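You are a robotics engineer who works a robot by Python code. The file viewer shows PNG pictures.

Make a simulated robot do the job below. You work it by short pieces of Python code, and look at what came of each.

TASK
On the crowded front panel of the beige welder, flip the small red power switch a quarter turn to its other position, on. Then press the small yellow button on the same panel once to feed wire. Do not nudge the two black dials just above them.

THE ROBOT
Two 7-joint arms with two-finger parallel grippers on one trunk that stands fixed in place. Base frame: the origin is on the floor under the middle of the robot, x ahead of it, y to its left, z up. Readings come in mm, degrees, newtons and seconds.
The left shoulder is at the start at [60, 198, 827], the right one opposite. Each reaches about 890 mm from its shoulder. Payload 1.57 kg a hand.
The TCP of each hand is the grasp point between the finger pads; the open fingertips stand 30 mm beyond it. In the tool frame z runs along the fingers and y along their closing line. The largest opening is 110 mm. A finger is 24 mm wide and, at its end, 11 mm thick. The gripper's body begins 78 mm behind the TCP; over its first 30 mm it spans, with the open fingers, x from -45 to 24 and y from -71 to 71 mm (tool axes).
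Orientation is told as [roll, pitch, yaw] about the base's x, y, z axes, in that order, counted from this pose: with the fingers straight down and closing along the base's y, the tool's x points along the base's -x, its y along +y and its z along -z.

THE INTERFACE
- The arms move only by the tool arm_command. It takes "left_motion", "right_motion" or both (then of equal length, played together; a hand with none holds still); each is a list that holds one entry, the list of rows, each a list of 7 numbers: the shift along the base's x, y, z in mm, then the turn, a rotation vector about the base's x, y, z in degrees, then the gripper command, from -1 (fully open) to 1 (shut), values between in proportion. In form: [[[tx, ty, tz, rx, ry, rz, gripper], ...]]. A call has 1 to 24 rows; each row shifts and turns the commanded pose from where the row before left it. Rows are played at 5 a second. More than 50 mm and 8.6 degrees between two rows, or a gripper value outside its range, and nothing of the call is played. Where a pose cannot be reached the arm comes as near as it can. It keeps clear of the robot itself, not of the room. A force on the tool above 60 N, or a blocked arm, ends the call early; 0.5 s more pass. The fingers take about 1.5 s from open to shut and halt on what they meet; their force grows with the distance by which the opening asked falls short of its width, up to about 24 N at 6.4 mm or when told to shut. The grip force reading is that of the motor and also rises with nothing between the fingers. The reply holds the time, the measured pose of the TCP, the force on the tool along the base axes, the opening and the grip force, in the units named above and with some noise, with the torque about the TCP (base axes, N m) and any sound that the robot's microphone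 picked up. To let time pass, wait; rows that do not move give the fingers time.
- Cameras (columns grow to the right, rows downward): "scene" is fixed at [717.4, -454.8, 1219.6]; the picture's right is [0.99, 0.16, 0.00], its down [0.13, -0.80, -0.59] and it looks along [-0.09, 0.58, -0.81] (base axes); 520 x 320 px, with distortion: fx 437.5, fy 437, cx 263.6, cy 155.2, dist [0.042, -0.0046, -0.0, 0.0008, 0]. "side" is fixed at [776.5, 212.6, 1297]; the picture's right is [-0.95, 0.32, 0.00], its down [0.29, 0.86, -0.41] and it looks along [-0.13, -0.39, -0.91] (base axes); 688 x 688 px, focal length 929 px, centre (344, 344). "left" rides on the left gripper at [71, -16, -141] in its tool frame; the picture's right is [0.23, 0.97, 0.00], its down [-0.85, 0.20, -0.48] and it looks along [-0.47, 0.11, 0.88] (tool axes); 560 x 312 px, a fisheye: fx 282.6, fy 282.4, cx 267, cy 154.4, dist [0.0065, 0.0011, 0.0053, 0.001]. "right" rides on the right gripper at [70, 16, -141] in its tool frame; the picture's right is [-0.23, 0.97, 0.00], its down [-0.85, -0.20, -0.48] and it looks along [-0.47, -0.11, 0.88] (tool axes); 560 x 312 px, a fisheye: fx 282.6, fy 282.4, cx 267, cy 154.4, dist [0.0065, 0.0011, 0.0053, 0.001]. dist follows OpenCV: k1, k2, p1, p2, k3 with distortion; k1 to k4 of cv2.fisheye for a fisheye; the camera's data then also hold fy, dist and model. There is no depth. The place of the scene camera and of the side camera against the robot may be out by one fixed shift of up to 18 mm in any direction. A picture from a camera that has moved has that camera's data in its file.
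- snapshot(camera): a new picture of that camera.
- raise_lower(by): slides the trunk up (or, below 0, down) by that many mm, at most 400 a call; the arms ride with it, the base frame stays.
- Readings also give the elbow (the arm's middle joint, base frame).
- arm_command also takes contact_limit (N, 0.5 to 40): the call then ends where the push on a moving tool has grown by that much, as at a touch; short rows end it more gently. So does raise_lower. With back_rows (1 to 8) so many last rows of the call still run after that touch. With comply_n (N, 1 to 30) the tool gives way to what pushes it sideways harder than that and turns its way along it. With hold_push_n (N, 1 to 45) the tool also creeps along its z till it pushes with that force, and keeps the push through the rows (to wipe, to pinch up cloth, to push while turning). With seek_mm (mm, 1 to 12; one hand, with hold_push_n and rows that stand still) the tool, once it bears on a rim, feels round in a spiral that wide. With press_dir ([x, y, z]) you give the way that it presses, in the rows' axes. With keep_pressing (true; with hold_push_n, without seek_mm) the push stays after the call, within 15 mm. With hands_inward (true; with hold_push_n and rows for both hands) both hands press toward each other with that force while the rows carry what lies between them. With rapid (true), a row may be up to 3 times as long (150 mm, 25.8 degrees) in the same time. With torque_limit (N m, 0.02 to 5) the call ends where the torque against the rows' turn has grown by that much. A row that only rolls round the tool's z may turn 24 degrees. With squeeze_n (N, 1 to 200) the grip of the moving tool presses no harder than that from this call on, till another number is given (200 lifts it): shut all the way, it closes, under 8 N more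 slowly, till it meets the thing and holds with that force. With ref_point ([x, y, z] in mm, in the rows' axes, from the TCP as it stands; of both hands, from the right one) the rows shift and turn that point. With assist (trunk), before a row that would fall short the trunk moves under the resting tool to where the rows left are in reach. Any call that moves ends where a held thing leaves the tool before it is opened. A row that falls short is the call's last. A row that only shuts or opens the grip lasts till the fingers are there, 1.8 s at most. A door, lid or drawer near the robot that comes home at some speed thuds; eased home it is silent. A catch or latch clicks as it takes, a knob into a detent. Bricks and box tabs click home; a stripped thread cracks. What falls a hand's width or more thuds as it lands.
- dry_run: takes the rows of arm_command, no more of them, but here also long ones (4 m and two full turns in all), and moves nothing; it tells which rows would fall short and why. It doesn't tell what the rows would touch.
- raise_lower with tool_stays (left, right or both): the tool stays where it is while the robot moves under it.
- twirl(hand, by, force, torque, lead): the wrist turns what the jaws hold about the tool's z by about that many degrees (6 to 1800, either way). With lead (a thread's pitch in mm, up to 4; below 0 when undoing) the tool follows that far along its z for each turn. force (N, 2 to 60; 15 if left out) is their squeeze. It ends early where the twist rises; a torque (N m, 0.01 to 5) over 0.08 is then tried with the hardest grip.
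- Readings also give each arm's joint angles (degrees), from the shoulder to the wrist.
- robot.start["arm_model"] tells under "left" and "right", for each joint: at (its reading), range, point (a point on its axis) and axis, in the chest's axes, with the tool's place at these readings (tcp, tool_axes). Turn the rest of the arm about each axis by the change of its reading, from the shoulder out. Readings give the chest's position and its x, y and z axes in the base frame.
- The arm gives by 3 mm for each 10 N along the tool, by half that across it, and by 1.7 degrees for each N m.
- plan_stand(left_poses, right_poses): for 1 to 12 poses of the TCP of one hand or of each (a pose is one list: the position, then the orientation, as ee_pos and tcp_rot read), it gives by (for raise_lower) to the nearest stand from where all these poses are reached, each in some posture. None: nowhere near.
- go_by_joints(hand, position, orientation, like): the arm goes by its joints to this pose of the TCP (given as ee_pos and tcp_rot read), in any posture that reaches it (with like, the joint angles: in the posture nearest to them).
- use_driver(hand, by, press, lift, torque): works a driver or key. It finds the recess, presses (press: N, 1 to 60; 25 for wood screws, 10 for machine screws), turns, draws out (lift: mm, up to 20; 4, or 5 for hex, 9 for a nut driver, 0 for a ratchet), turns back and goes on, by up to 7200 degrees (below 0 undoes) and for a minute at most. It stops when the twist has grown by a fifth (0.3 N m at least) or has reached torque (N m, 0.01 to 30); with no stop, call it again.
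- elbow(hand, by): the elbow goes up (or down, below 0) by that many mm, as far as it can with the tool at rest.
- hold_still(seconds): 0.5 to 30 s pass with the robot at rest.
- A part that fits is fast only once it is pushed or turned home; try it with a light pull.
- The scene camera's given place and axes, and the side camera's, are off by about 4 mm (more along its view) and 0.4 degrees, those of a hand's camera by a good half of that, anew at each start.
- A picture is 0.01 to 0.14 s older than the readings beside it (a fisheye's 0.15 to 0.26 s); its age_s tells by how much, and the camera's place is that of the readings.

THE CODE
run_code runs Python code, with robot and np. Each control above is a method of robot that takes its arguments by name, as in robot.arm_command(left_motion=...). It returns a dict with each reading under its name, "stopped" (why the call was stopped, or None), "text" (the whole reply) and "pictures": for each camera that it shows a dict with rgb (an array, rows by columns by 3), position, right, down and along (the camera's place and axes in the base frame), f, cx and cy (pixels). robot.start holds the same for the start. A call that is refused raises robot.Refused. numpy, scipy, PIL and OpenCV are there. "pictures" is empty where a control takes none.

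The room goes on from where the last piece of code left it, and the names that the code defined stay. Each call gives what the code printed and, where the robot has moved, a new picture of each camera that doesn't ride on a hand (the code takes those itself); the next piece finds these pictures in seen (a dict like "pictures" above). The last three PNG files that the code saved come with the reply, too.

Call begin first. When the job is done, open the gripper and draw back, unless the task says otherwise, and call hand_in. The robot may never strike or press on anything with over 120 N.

Request:
begin()

```text
The code runs in /workdir/runs/start0.
time: 0.0
left_ee_pos: [491.5, 113.1, 740.5]
left_tcp_rot: [0.0, 0.1, 0.1]
left_ft_force: [0.5, 0.9, 0.6]
left_moment: [0.0, -0.01, 0.0]
left_width: 110.0
left_grasp_force: 0.1
left_joint angles: [-22.8, 22.4, -6.6, 100.8, -18.6, 64.0, 25.8]
left_elbow: [197.8, 236.3, 1098.3]
right_ee_pos: [454.8, -200.4, 656.2]
right_tcp_rot: [0.0, 0.2, 0.1]
right_ft_force: [-0.4, -0.4, 0.3]
right_moment: [-0.01, -0.02, 0.01]
right_width: 109.9
right_grasp_force: 0.2
right_joint angles: [-32.0, 21.5, -32.4, 116.3, -12.1, 46.4, 9.8]
right_elbow: [189.9, -237.3, 1105.8]
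trunk travel left (down, up): [-275.0, 315.0]
chest position: [2.8, -0.5, 826.9]
chest axes: [[1.0, 0.0, -0.0017], [0.0, 1.0, 0.0001], [0.0017, -0.0001, 1.0]]
at 0 s; pictures: scene, side
```

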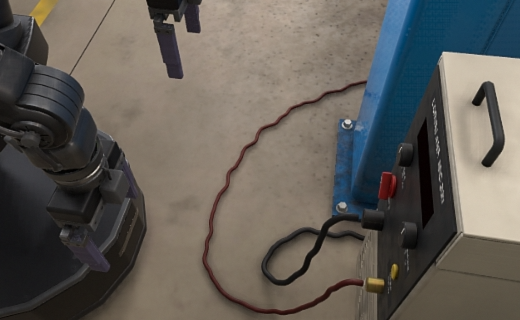

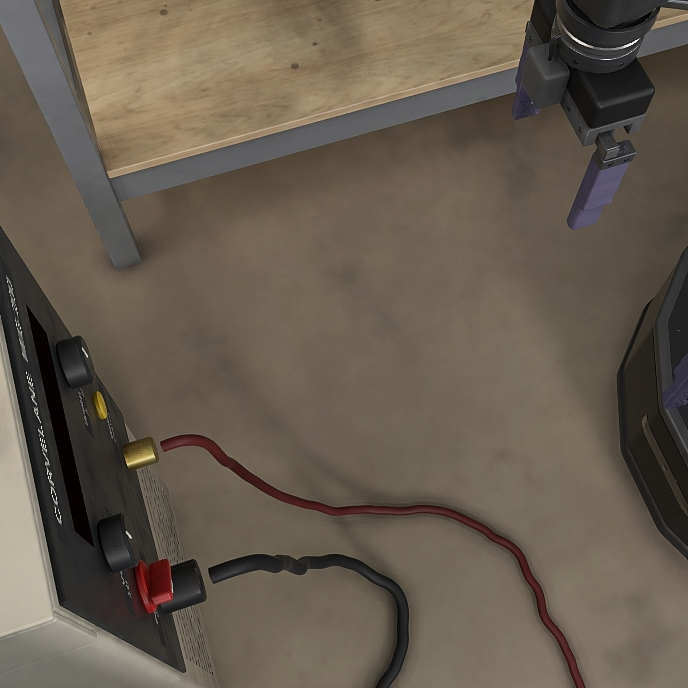

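```python
from PIL import Image
import cv2
print(robot.start.keys())
for k,v in robot.start.items():
    if k not in('pictures','text'): print(k,v)
P=robot.start['pictures']
for c,p in P.items():
    print(c,{k:v for k,v in p.items() if k!='rgb'})
for c in ['left','right']:
    r=robot.snapshot(camera=c)
    p=r['pictures'][c]
    print(c,{k:v for k,v in p.items() if k!='rgb'})
    Image.fromarray(p['rgb']).resize((1120,624),Image.LANCZOS).save(f'{c}.png')
Image.fromarray(P['scene']['rgb']).resize((1560,960),Image.LANCZOS).save('scene.png')
```

```text
dict_keys(['stopped', 'text', 'time', 'left_ee_pos', 'left_tcp_rot', 'left_ft_force', 'left_moment', 'left_width', 'left_grasp_force', 'left_joint angles', 'left_elbow', 'right_ee_pos', 'right_tcp_rot', 'right_ft_force', 'right_moment', 'right_width', 'right_grasp_force', 'right_joint angles', 'right_elbow', 'trunk travel left (down, up)', 'chest position', 'chest axes', 'pictures', 'arm_model'])
stopped None
time 0.0
left_ee_pos [491.5, 113.1, 740.5]
left_tcp_rot [0.0, 0.1, 0.1]
left_ft_force [0.5, 0.9, 0.6]
left_moment [0.0, -0.01, 0.0]
left_width 110.0
left_grasp_force 0.1
left_joint angles [-22.8, 22.4, -6.6, 100.8, -18.6, 64.0, 25.8]
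left_elbow [197.8, 236.3, 1098.3]
right_ee_pos [454.8, -200.4, 656.2]
right_tcp_rot [0.0, 0.2, 0.1]
right_ft_force [-0.4, -0.4, 0.3]
right_moment [-0.01, -0.02, 0.01]
right_width 109.9
right_grasp_force 0.2
right_joint angles [-32.0, 21.5, -32.4, 116.3, -12.1, 46.4, 9.8]
right_elbow [189.9, -237.3, 1105.8]
trunk travel left (down, up) [-275.0, 315.0]
chest position [2.8, -0.5, 826.9]
chest axes [[1.0, 0.0, -0.0017], [0.0, 1.0, 0.0001], [0.0017, -0.0001, 1.0]]
arm_model {'left': {'at': [-22.76, 22.38, -6.56, 100.83, -18.64, 64.03, 25.84], 'range': [[-129.0, 129.0], [-84.0, 118.0], [-147.0, 147.0], [2.0, 147.0], [-164.0, 164.0], [-81.0, 81.0], [-172.0, 172.0]], 'point': [[58.9, 143.6, -150.2], [58.6, 198.5, 0.3], [90.9, 215.1, 85.3], [198.5, 240.5, 273.9], [303.7, 202.3, 257.9], [488.3, 113.1, 158.6], [488.5, 113.1, 88.6]], 'axis': [[-0.0016, 0.343, 0.9393], [0.3875, 0.8662, -0.3157], [-0.3495, -0.1788, -0.9197], [0.2874, 0.9138, -0.2869], [-0.8102, 0.3917, 0.436], [0.4357, 0.9001, 0.0008], [-0.0022, 0.0002, 1.0]], 'slides': [False, False, False, False, False, False, False], 'tcp': [488.9, 113.0, -84.4], 'tool_axes': [[-1.0, -0.0002, -0.0022], [-0.0002, 1.0, -0.0002], [0.0022, -0.0002, -1.0]]}, 'right': {'at': [-31.99, 21.51, -32.44, 116.27, -12.07, 46.41, 9.76], 'range': [[-129.0, 129.0], [-84.0, 118.0], [-147.0, 147.0], [2.0, 147.0], [-164.0, 164.0], [-81.0, 81.0], [-172.0, 172.0]], 'point': [[58.9, -143.4, -150.2], [58.6, -198.3, 0.4], [87.2, -210.9, 87.3], [188.2, -237.8, 279.3], [290.1, -228.0, 231.2], [453.1, -200.0, 74.5], [453.3, -200.1, 4.5]], 'axis': [[0.0016, 0.3428, -0.9394], [-0.5303, 0.7968, 0.2898], [0.3095, -0.1364, 0.9411], [-0.024, 0.9882, 0.1511], [0.7154, 0.1226, -0.6879], [-0.1696, 0.9855, -0.0007], [0.0024, -0.0003, -1.0]], 'slides': [False, False, False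, False, False, False, False], 'tcp': [453.7, -200.1, -168.5], 'tool_axes': [[-1.0, 0.0, -0.0024], [0.0, 1.0, -0.0003], [0.0024, -0.0003, -1.0]]}}
scene {'position': array([ 717.4, -454.8, 1219.6]), 'right': array([0.9873, 0.1588, 0.    ]), 'down': array([ 0.1284, -0.7979, -0.589 ]), 'along': array([-0.0936,  0.5815, -0.8081]), 'f': 437.5, 'cx': 263.6, 'cy': 155.2, 'fy': 437.0, 'dist': array([ 0.042 , -0.0046, -0.    ,  0.0008,  0.    ]), 'model': 'radial', 'age_s': 0.119}
right {'position': array([ 386.7, -184.6,  796.5]), 'right': array([ 0.2271,  0.9739, -0.0015]), 'down': array([ 0.8559, -0.1989,  0.4774]), 'along': array([ 0.4646, -0.1096, -0.8787]), 'f': 282.6, 'cx': 267.0, 'cy': 154.4, 'fy': 282.4, 'dist': array([0.0065, 0.0011, 0.0053, 0.001 ]), 'model': 'fisheye', 'age_s': 0.183}
left {'position': array([421.6,  94.7, 879.8]), 'right': array([-2.279e-01,  9.737e-01,  8.000e-04]), 'down': array([0.8556, 0.1999, 0.4774]), 'along': array([ 0.4647,  0.1095, -0.8787]), 'f': 282.6, 'cx': 267.0, 'cy': 154.4, 'fy': 282.4, 'dist': array([0.0065, 0.0011, 0.0053, 0.001 ]), 'model': 'fisheye', 'age_s': 0.209}
side {'position': array([ 776.5,  212.6, 1297. ]), 'right': array([-0.949 ,  0.3153,  0.    ]), 'down': array([ 0.2873,  0.8648, -0.4119]), 'along': array([-0.1299, -0.3909, -0.9112]), 'f': 929.1, 'cx': 344.0, 'cy': 344.0, 'age_s': 0.112}
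left {'position': array([421.6,  94.7, 879.8]), 'right': array([-2.279e-01,  9.737e-01,  8.000e-04]), 'down': array([0.8556, 0.1999, 0.4774]), 'along': array([ 0.4647,  0.1095, -0.8787]), 'f': 282.6, 'cx': 267.0, 'cy': 154.4, 'fy': 282.4, 'dist': array([0.0065, 0.0011, 0.0053, 0.001 ]), 'model': 'fisheye', 'age_s': 0.209}
right {'position': array([ 386.7, -184.6,  796.5]), 'right': array([ 0.2271,  0.9739, -0.0015]), 'down': array([ 0.8559, -0.1989,  0.4774]), 'along': array([ 0.4646, -0.1096, -0.8787]), 'f': 282.6, 'cx': 267.0, 'cy': 154.4, 'fy': 282.4, 'dist': array([0.0065, 0.0011, 0.0053, 0.001 ]), 'model': 'fisheye', 'age_s': 0.183}
at 0 s; pictures: left.png, right.png, scene.png
```

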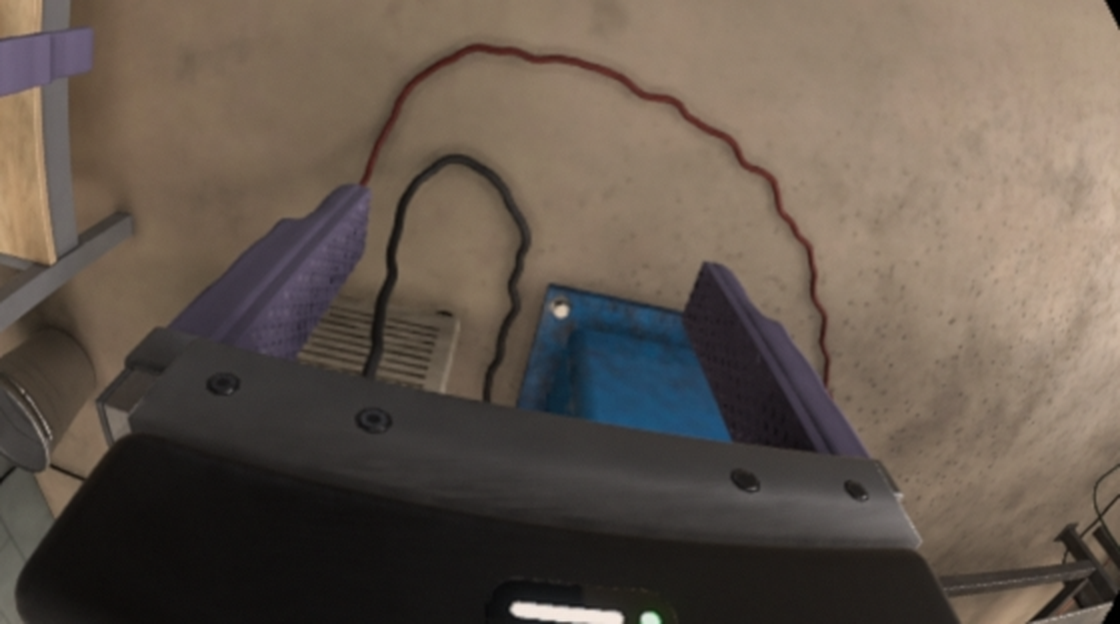

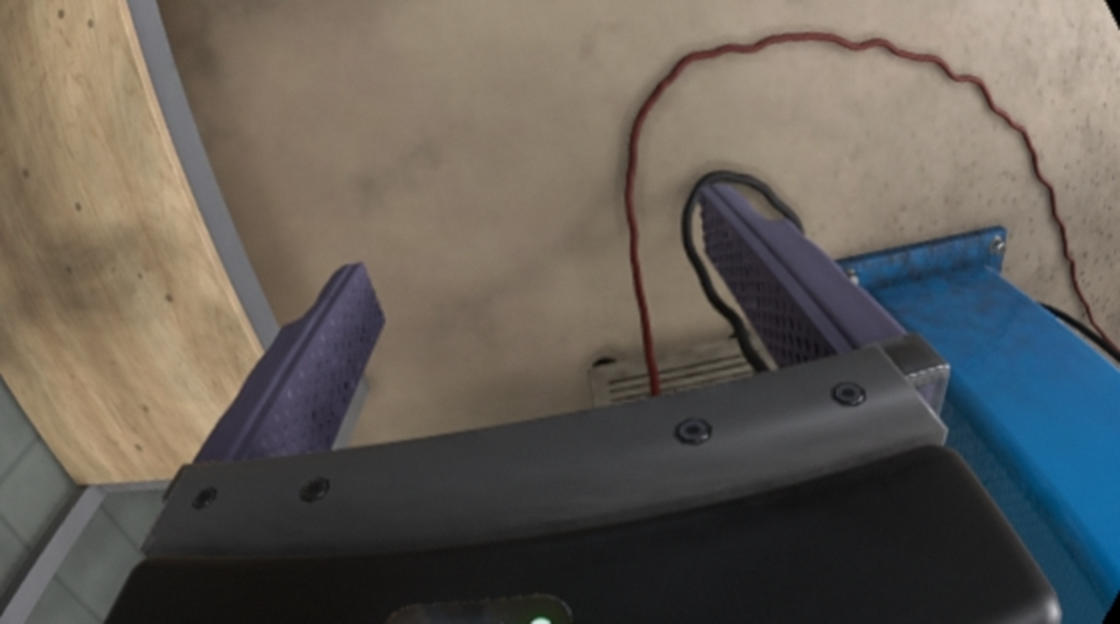

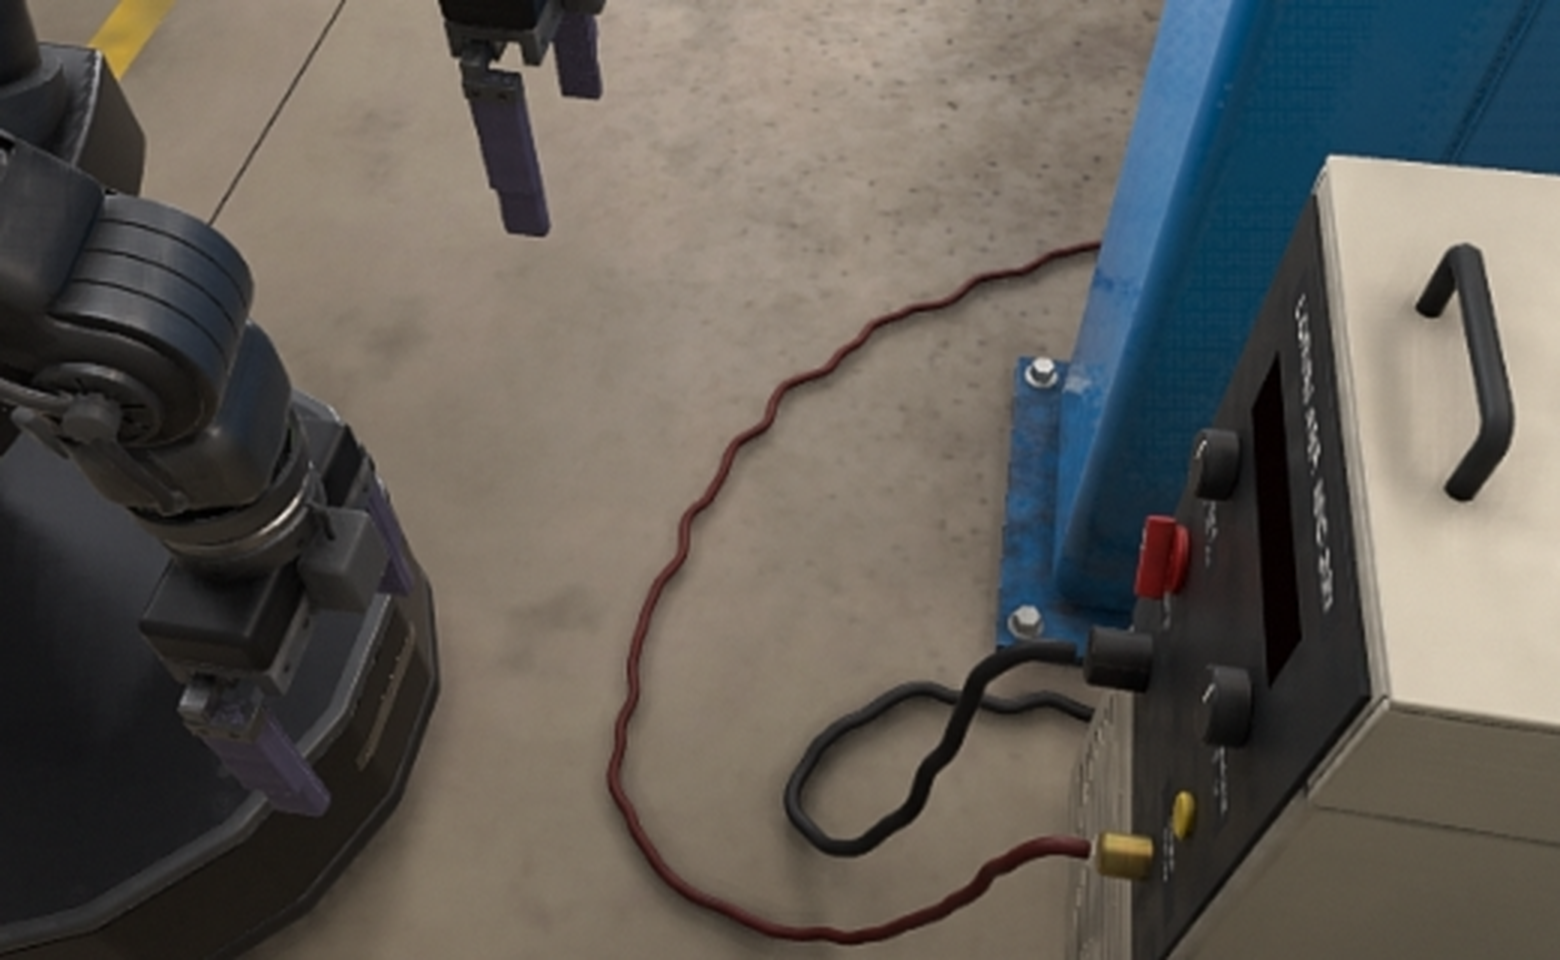

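```python
from scipy.spatial.transform import Rotation as Rot
def ray(p,u,v):
    f=p['f'];fy=p.get('fy',f)
    K=np.array([[f,0,p['cx']],[0,fy,p['cy']],[0,0,1.]])
    pt=np.array([[[u,v]]],float)
    m=p.get('model')
    if m=='fisheye': x,y=cv2.fisheye.undistortPoints(pt,K,np.array(p['dist'],float))[0,0]
    elif m: x,y=cv2.undistortPoints(pt,K,np.array(p['dist'],float))[0,0]
    else: x,y=(u-p['cx'])/f,(v-p['cy'])/fy
    d=p['along']+x*p['right']+y*p['down']
    return np.array(p['position'],float),d/np.linalg.norm(d)
def proj(p,X):
    X=np.atleast_2d(np.array(X,float))-p['position']
    C=np.stack([X@p['right'],X@p['down'],X@p['along']],1)
    f=p['f'];fy=p.get('fy',f)
    K=np.array([[f,0,p['cx']],[0,fy,p['cy']],[0,0,1.]])
    m=p.get('model')
    if m=='fisheye': o=cv2.fisheye.projectPoints(C[None],np.zeros(3),np.zeros(3),K,np.array(p['dist'],float))[0]
    else: o=cv2.projectPoints(C,np.zeros(3),np.zeros(3),K,np.array(p['dist'],float) if m else None)[0]
    return o.reshape(-1,2)
def tri(*rays):
    A=np.zeros((3,3));b=np.zeros(3)
    for o,d in rays:
        M=np.eye(3)-np.outer(d,d);A+=M;b+=M@o
    X=np.linalg.solve(A,b)
    return X,[round(float(np.linalg.norm(np.cross(X-o,d))),1) for o,d in rays]
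def crop(p,box,s,name):
    im=Image.fromarray(p['rgb']).crop(box)
    im.resize((im.width*s,im.height*s),Image.LANCZOS).save(name)
np.set_printoptions(precision=1,suppress=True)
sc,sd=P['scene'],P['side']
pts={'yellow':((394.5,271.5),(101,405)),'red':((385,185),(160,581)),'dialL':((401,154),(128,540)),'dialR':((404,235),(86,358)),'brass':((367,285),(157,450)),'blackplug':((363,219),(201,580)),'topcornerL':((439,64),(57,606))}
for k,(a,b) in pts.items(): print(k,*tri(ray(sc,*a),ray(sd,*b)))
crop(sd,(0,280,260,688),3,'side.png')
crop(sc,(340,110,480,320),6,'scene.png')
```

```text
yellow [ 892.8 -142.   498.1] [0.5, 0.5]
red [878.3  30.1 499.5] [1.3, 1.3]
dialL [879.1  20.1 614.8] [0.8, 0.8]
dialR [ 878.9 -133.1  615.6] [0.1, 0.1]
brass [ 867.  -127.5  381.1] [0.8, 0.8]
blackplug [856.7  14.8 382.5] [0.1, 0.1]
topcornerL [901.3  85.7 761.9] [2.3, 2.3]
at 0 s; pictures: side.png, scene.png
```

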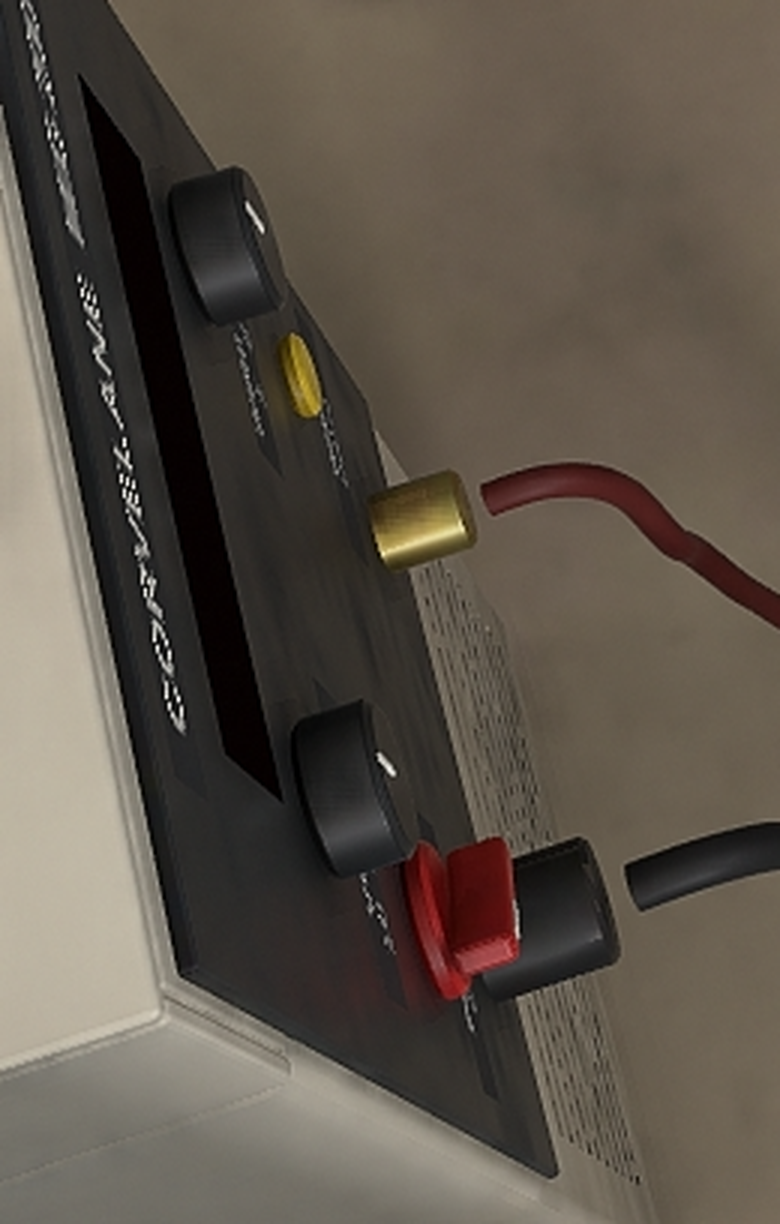

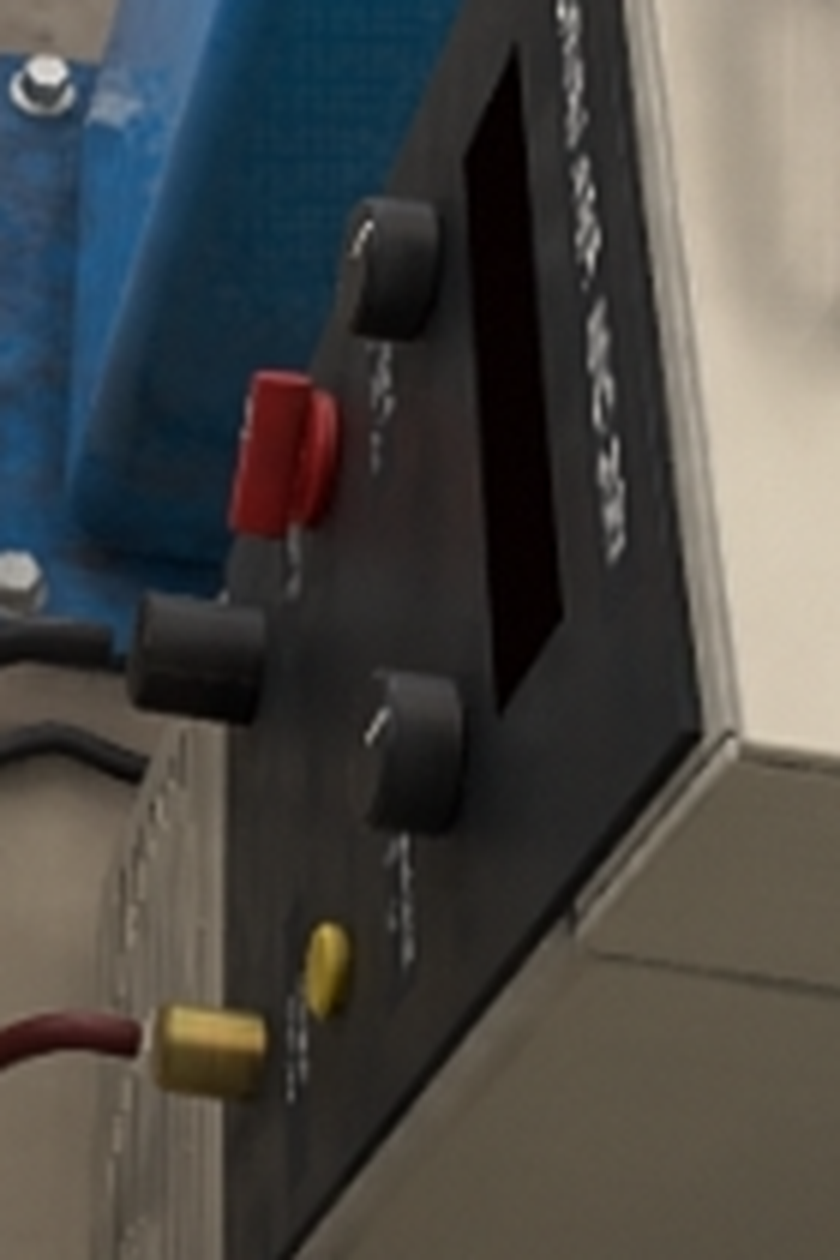

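```python
R0=np.diag([-1.,1,-1])
def rpy2R(rpy): return Rot.from_euler('xyz',rpy,degrees=True).as_matrix()@R0
def R2rpy(R): return Rot.from_matrix(R@R0.T).as_euler('xyz',degrees=True)
def Rfw(roll,pitch=0,yaw=0):
    # tool z=+x, camera below at roll 0; roll about +x ; pitch>0 points down; yaw about z
    B=Rot.from_euler('y',-90,degrees=True).as_matrix()@R0
    return Rot.from_euler('xyz',[roll,pitch,yaw],degrees=True).as_matrix()@B
import warnings; warnings.filterwarnings('ignore')
for roll in [-180,-90,0,90]:
    R=Rfw(roll); print(roll,R[:,0],R2rpy(R))
    for pos in ([880,30,500],[700,30,500]):
        r=robot.plan_stand(left_poses=[list(pos)+list(map(float,R2rpy(R)))])
        print(pos,r['text'])
r=robot.plan_stand(right_poses=[[870,-142,498]+list(map(float,R2rpy(Rfw(0))))]);print(r)
```

```text
-180 [-0. -0.  1.] [180.  90.   0.]
[880, 30, 500] by: -200.0
[700, 30, 500] by: -100.0
-90 [-0. -1. -0.] [-90.   0.  90.]
[880, 30, 500] by: -200.0
[700, 30, 500] by: -100.0
0 [-0.  0. -1.] [  0. -90.   0.]
[880, 30, 500] by: -200.0
[700, 30, 500] by: -100.0
90 [-0.  1. -0.] [ 90.   0. -90.]
[880, 30, 500] by: -200.0
[700, 30, 500] by: -100.0
{'stopped': None, 'text': 'by: -200.0', 'by': -200.0, 'pictures': {}}
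at 0 s; pictures: scene, side
```

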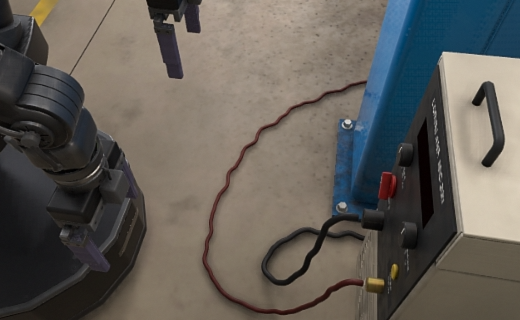

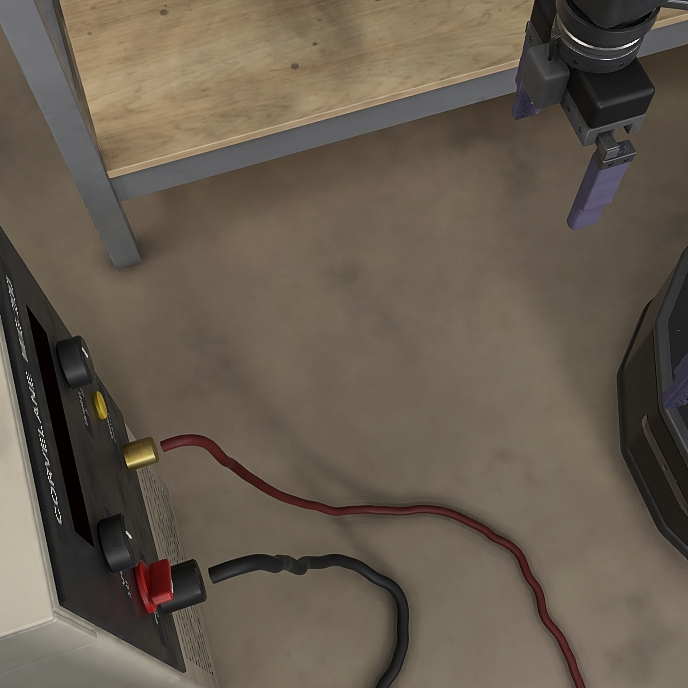

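```python
S={}
def upd(r):
    for k,v in r.items():
        if k not in('pictures','text'): S[k]=v
    return r
def show(r,h=None):
    print('\n'.join(l for l in r['text'].split('\n') if not l.startswith('chest axes') and (h is None or not l.startswith('right' if h=='left' else 'left'))))
r=upd(robot.raise_lower(by=-200)); show(r)
def pose(h): return np.array(S[h+'_ee_pos'],float),rpy2R(S[h+'_tcp_rot'])
def rows_to(h,pos,R,g,step=30,rstep=6,n=None):
    p0,Rc=pose(h)
    d=np.array(pos,float)-p0
    rv=Rot.from_matrix((Rc if R is None else R)@Rc.T).as_rotvec(degrees=True)
    n=n or max(1,int(np.ceil(max(np.linalg.norm(d)/step,np.linalg.norm(rv)/rstep))))
    return [[*map(float,d/n),*map(float,rv/n),float(g)] for _ in range(n)]
rows=rows_to('left',[680,40,520],Rfw(0),-1)
print(len(rows)); print(robot.dry_run(left_motion=[rows])['text'])
```

```text
time: 3.0
left_ee_pos: [491.0, 112.2, 540.7]
left_tcp_rot: [0.0, 0.1, 0.1]
left_ft_force: [0.2, -0.3, -0.3]
left_moment: [0.03, 0.02, 0.01]
left_width: 110.0
left_grasp_force: 0.0
left_joint angles: [-22.7, 22.5, -6.5, 100.9, -18.7, 63.9, 25.9]
left_elbow: [197.6, 239.7, 903.5]
right_ee_pos: [457.0, -200.2, 456.4]
right_tcp_rot: [0.0, 0.2, 0.1]
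right_ft_force: [0.2, 0.3, -0.2]
right_moment: [0.01, -0.03, -0.02]
right_width: 109.9
right_grasp_force: 0.1
right_joint angles: [-31.5, 21.8, -32.1, 116.2, -12.1, 46.2, 9.8]
right_elbow: [193.3, -237.0, 906.9]
trunk travel left (down, up): [-75.0, 515.0]
chest position: [0.6, 0.2, 628.8]
16
every row is in reach
at 3 s; pictures: scene, side
```

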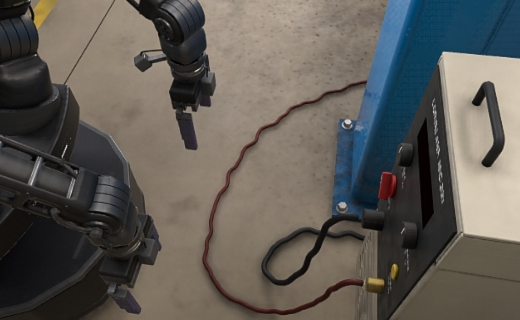

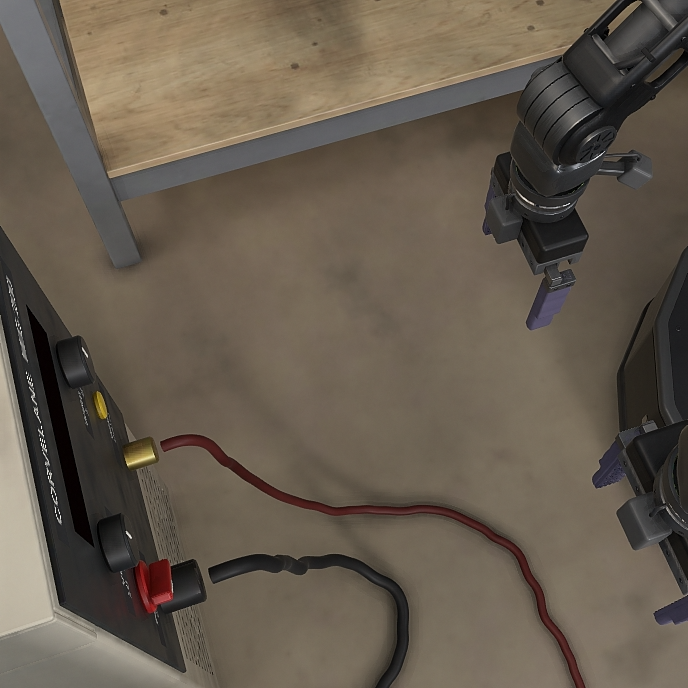

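```python
def move(h,pos,R,g,step=30,rstep=6,n=None,quiet=False,**kw):
    rows=rows_to(h,pos,R,g,step,rstep,n)
    for i in range(0,len(rows),24):
        r=upd(robot.arm_command(**{h+'_motion':[rows[i:i+24]]},**kw))
        if r['stopped']: break
    if not quiet: show(r,h)
    return r
shots={}
def snap(c,name=None,s=2,flip=False):
    p=robot.snapshot(camera=c)['pictures'][c]
    if name:
        shots[name]=p
        im=Image.fromarray(p['rgb']); im=im.resize((im.width*s,im.height*s),Image.LANCZOS)
        if flip: im=im.rotate(180)
        im.save(name+'.png')
    return p
move('left',[680,40,560],Rfw(0),-1)
robot.hold_still(seconds=0.5)
p=snap('left','L1',s=3)
```

```text
time: 7.1
left_ee_pos: [679.1, 41.9, 559.7]
left_tcp_rot: [21.2, -89.9, -20.9]
left_ft_force: [-0.1, -0.6, -0.2]
left_moment: [-0.01, -0.01, -0.02]
left_width: 110.0
left_grasp_force: 0.0
left_joint angles: [-36.0, 48.3, -19.3, 113.8, -155.6, 66.5, 165.1]
left_elbow: [270.5, 132.4, 840.6]
left joints allow a turn about the tool's z of: [230.0, -20.0]
trunk travel left (down, up): [-75.0, 515.0]
chest position: [1.8, -1.2, 626.1]
at 8 s; pictures: scene, side, L1.png
```

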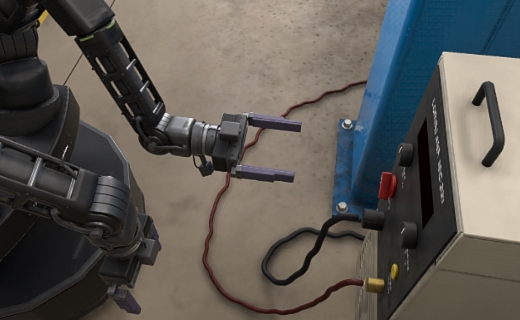

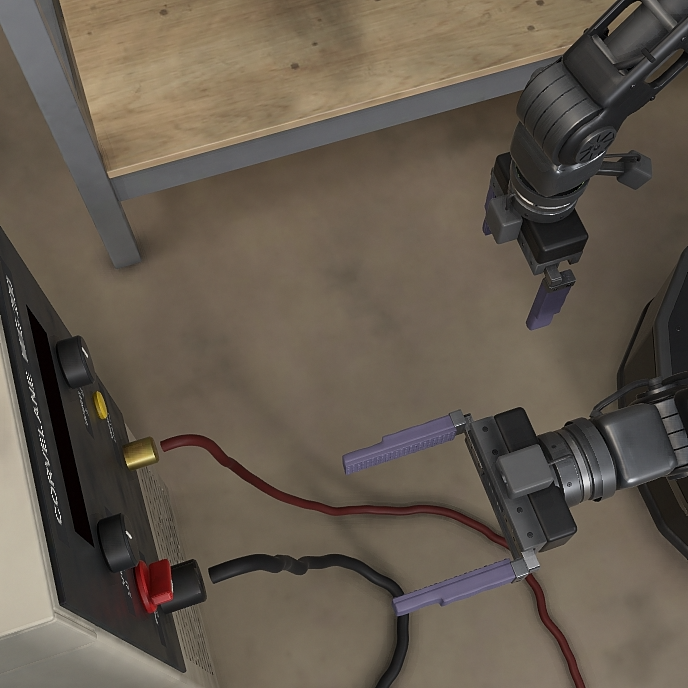

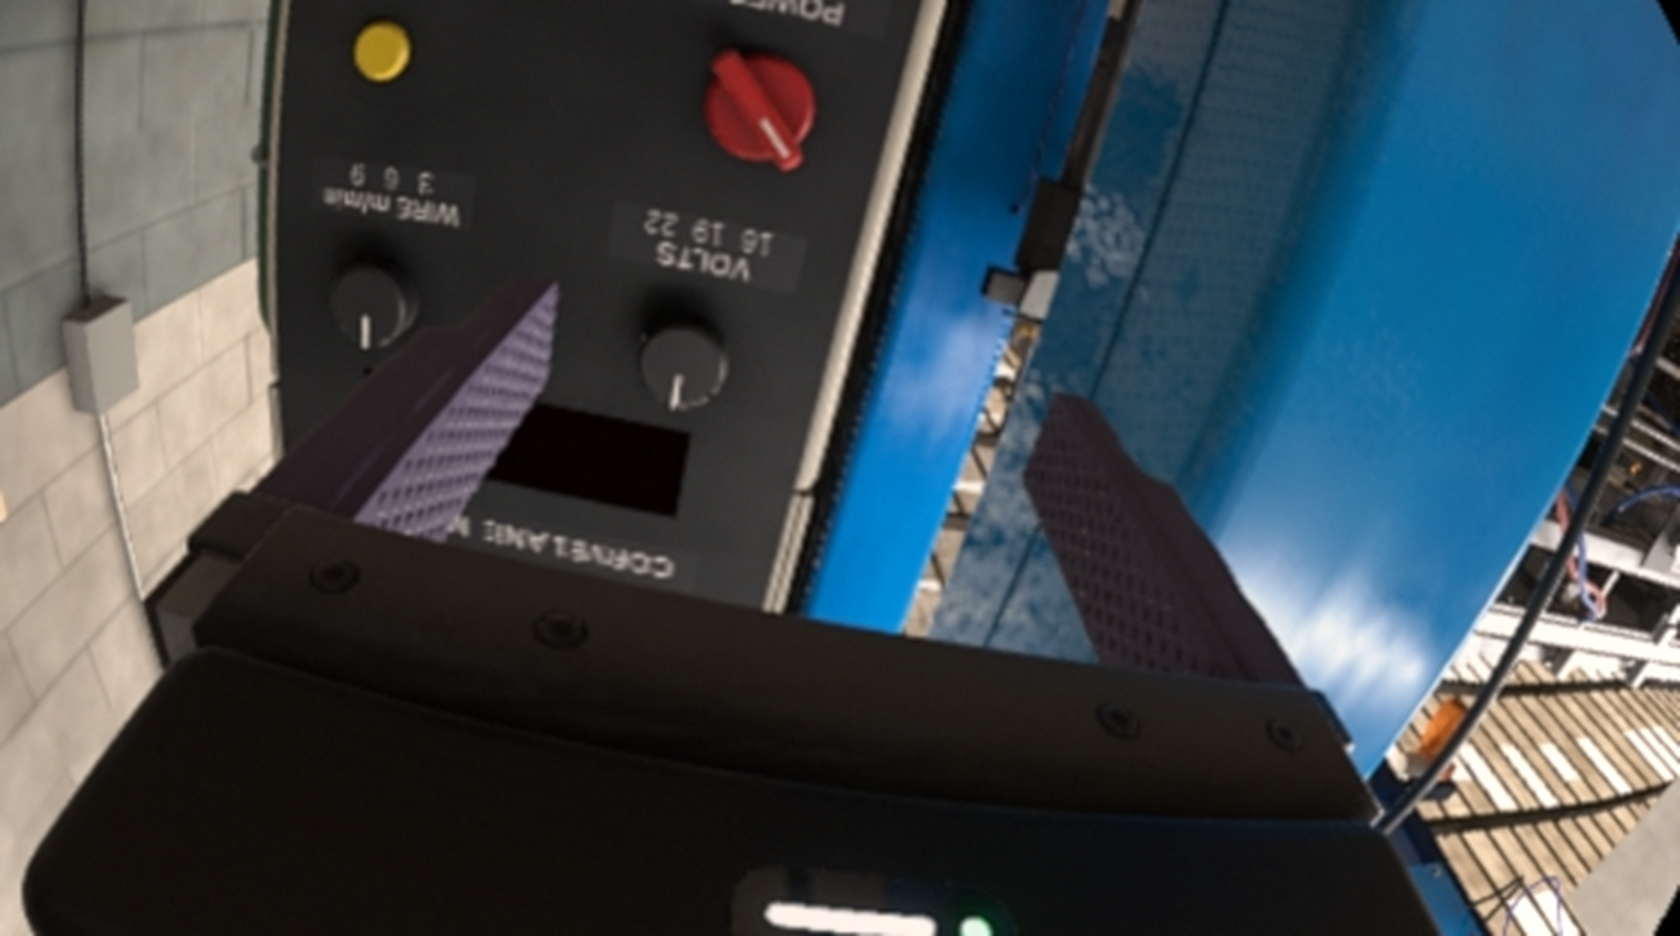

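```python
move('left',[700,20,540],Rfw(90),-1,quiet=True)
move('left',[740,0,500],Rfw(175),-1)
robot.hold_still(seconds=0.5)
p=snap('left','L2',s=3)
```

```text
time: 14.5
left_ee_pos: [741.9, 0.5, 499.2]
left_tcp_rot: [91.3, 84.9, -88.7]
left_ft_force: [0.1, 0.1, -0.5]
left_moment: [0.0, -0.03, -0.04]
left_width: 110.0
left_grasp_force: 0.1
left_joint angles: [-65.6, 95.7, -65.7, 93.0, -137.9, 38.0, 34.0]
left_elbow: [217.7, -64.0, 675.1]
left joints allow a turn about the tool's z of: [240.0, -200.0]
trunk travel left (down, up): [-75.0, 515.0]
chest position: [2.0, -0.7, 624.8]
at 15 s; pictures: scene, side, L2.png
```

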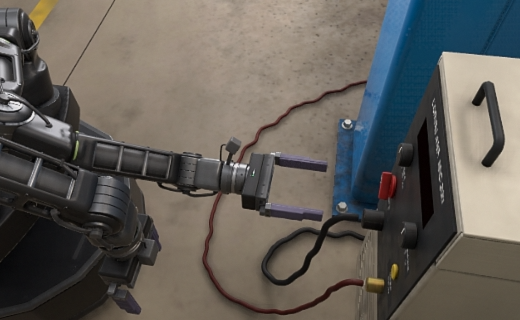

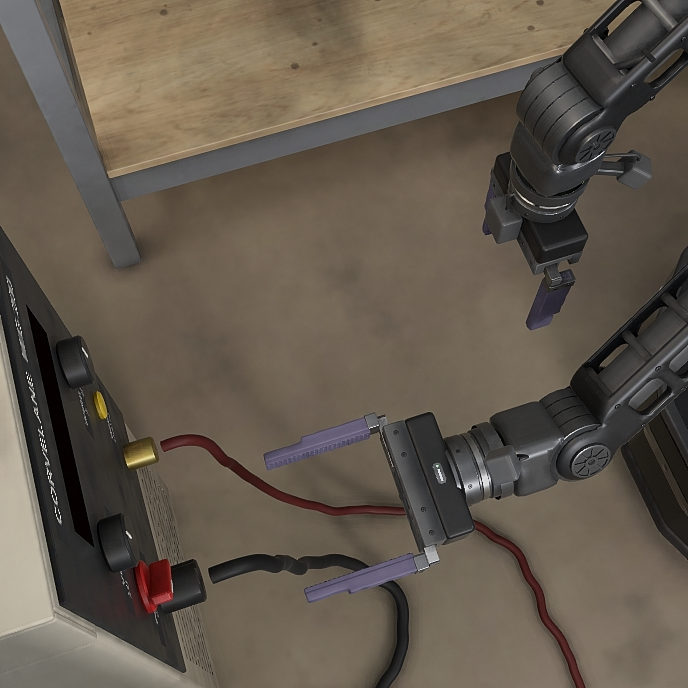

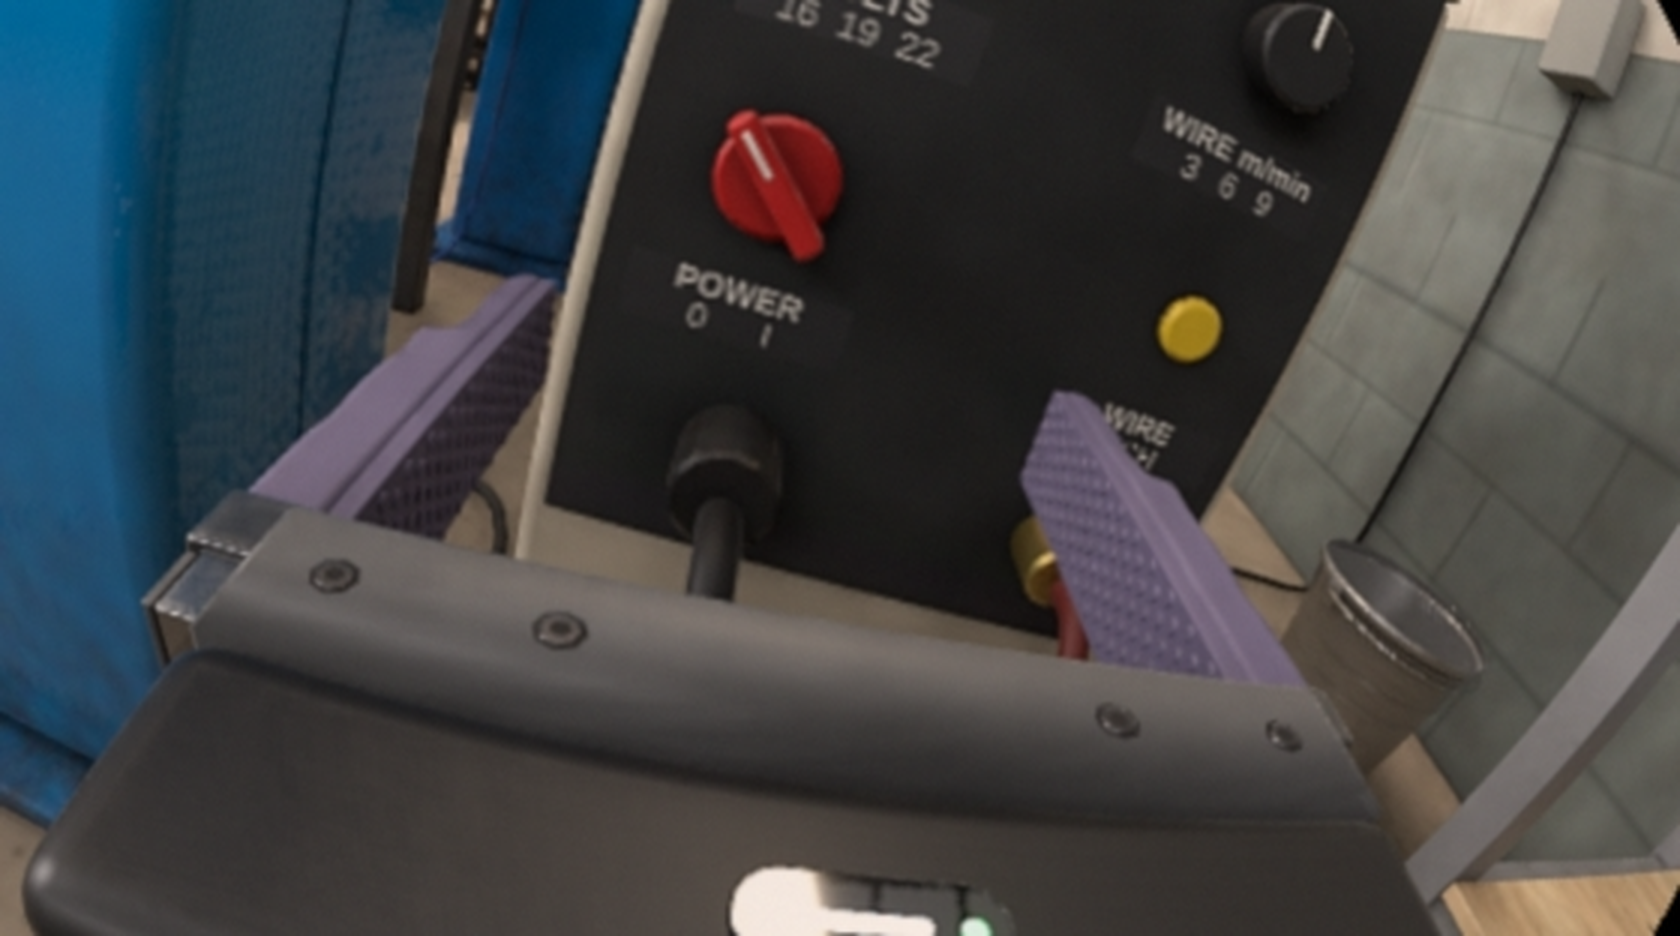

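```python
move('left',[790,30,500],Rfw(225),-1)
robot.hold_still(seconds=0.5)
p=snap('left','L3',s=3)
move('left',[790,30,500],Rfw(135),-1)
robot.hold_still(seconds=0.5)
p=snap('left','L4',s=3)
```

```text
time: 17.2
left_ee_pos: [788.2, 30.6, 497.8]
left_tcp_rot: [-89.9, 44.9, 90.2]
left_ft_force: [0.2, -0.2, 0.4]
left_moment: [-0.01, 0.01, -0.02]
left_width: 110.0
left_grasp_force: 0.1
left_joint angles: [-58.6, 103.5, -75.9, 83.6, -141.8, 31.9, -4.9]
left_elbow: [244.5, -49.3, 633.2]
left joints allow a turn about the tool's z of: [190.0, -240.0]
trunk travel left (down, up): [-75.0, 515.0]
chest position: [1.2, -1.0, 625.9]
time: 21.3
left_ee_pos: [789.8, 30.6, 500.0]
left_tcp_rot: [90.2, 44.7, -89.7]
left_ft_force: [-0.8, 0.4, 0.7]
left_moment: [0.02, -0.04, 0.02]
left_width: 110.0
left_grasp_force: 0.1
left_joint angles: [-44.7, 79.1, -45.7, 83.0, -147.2, 47.4, 51.6]
left_elbow: [295.4, 22.6, 727.6]
left joints allow a turn about the tool's z of: [280.0, -150.0]
trunk travel left (down, up): [-75.0, 515.0]
chest position: [1.7, -0.1, 627.8]
at 22 s; pictures: scene, side, L3.png, L4.png
```

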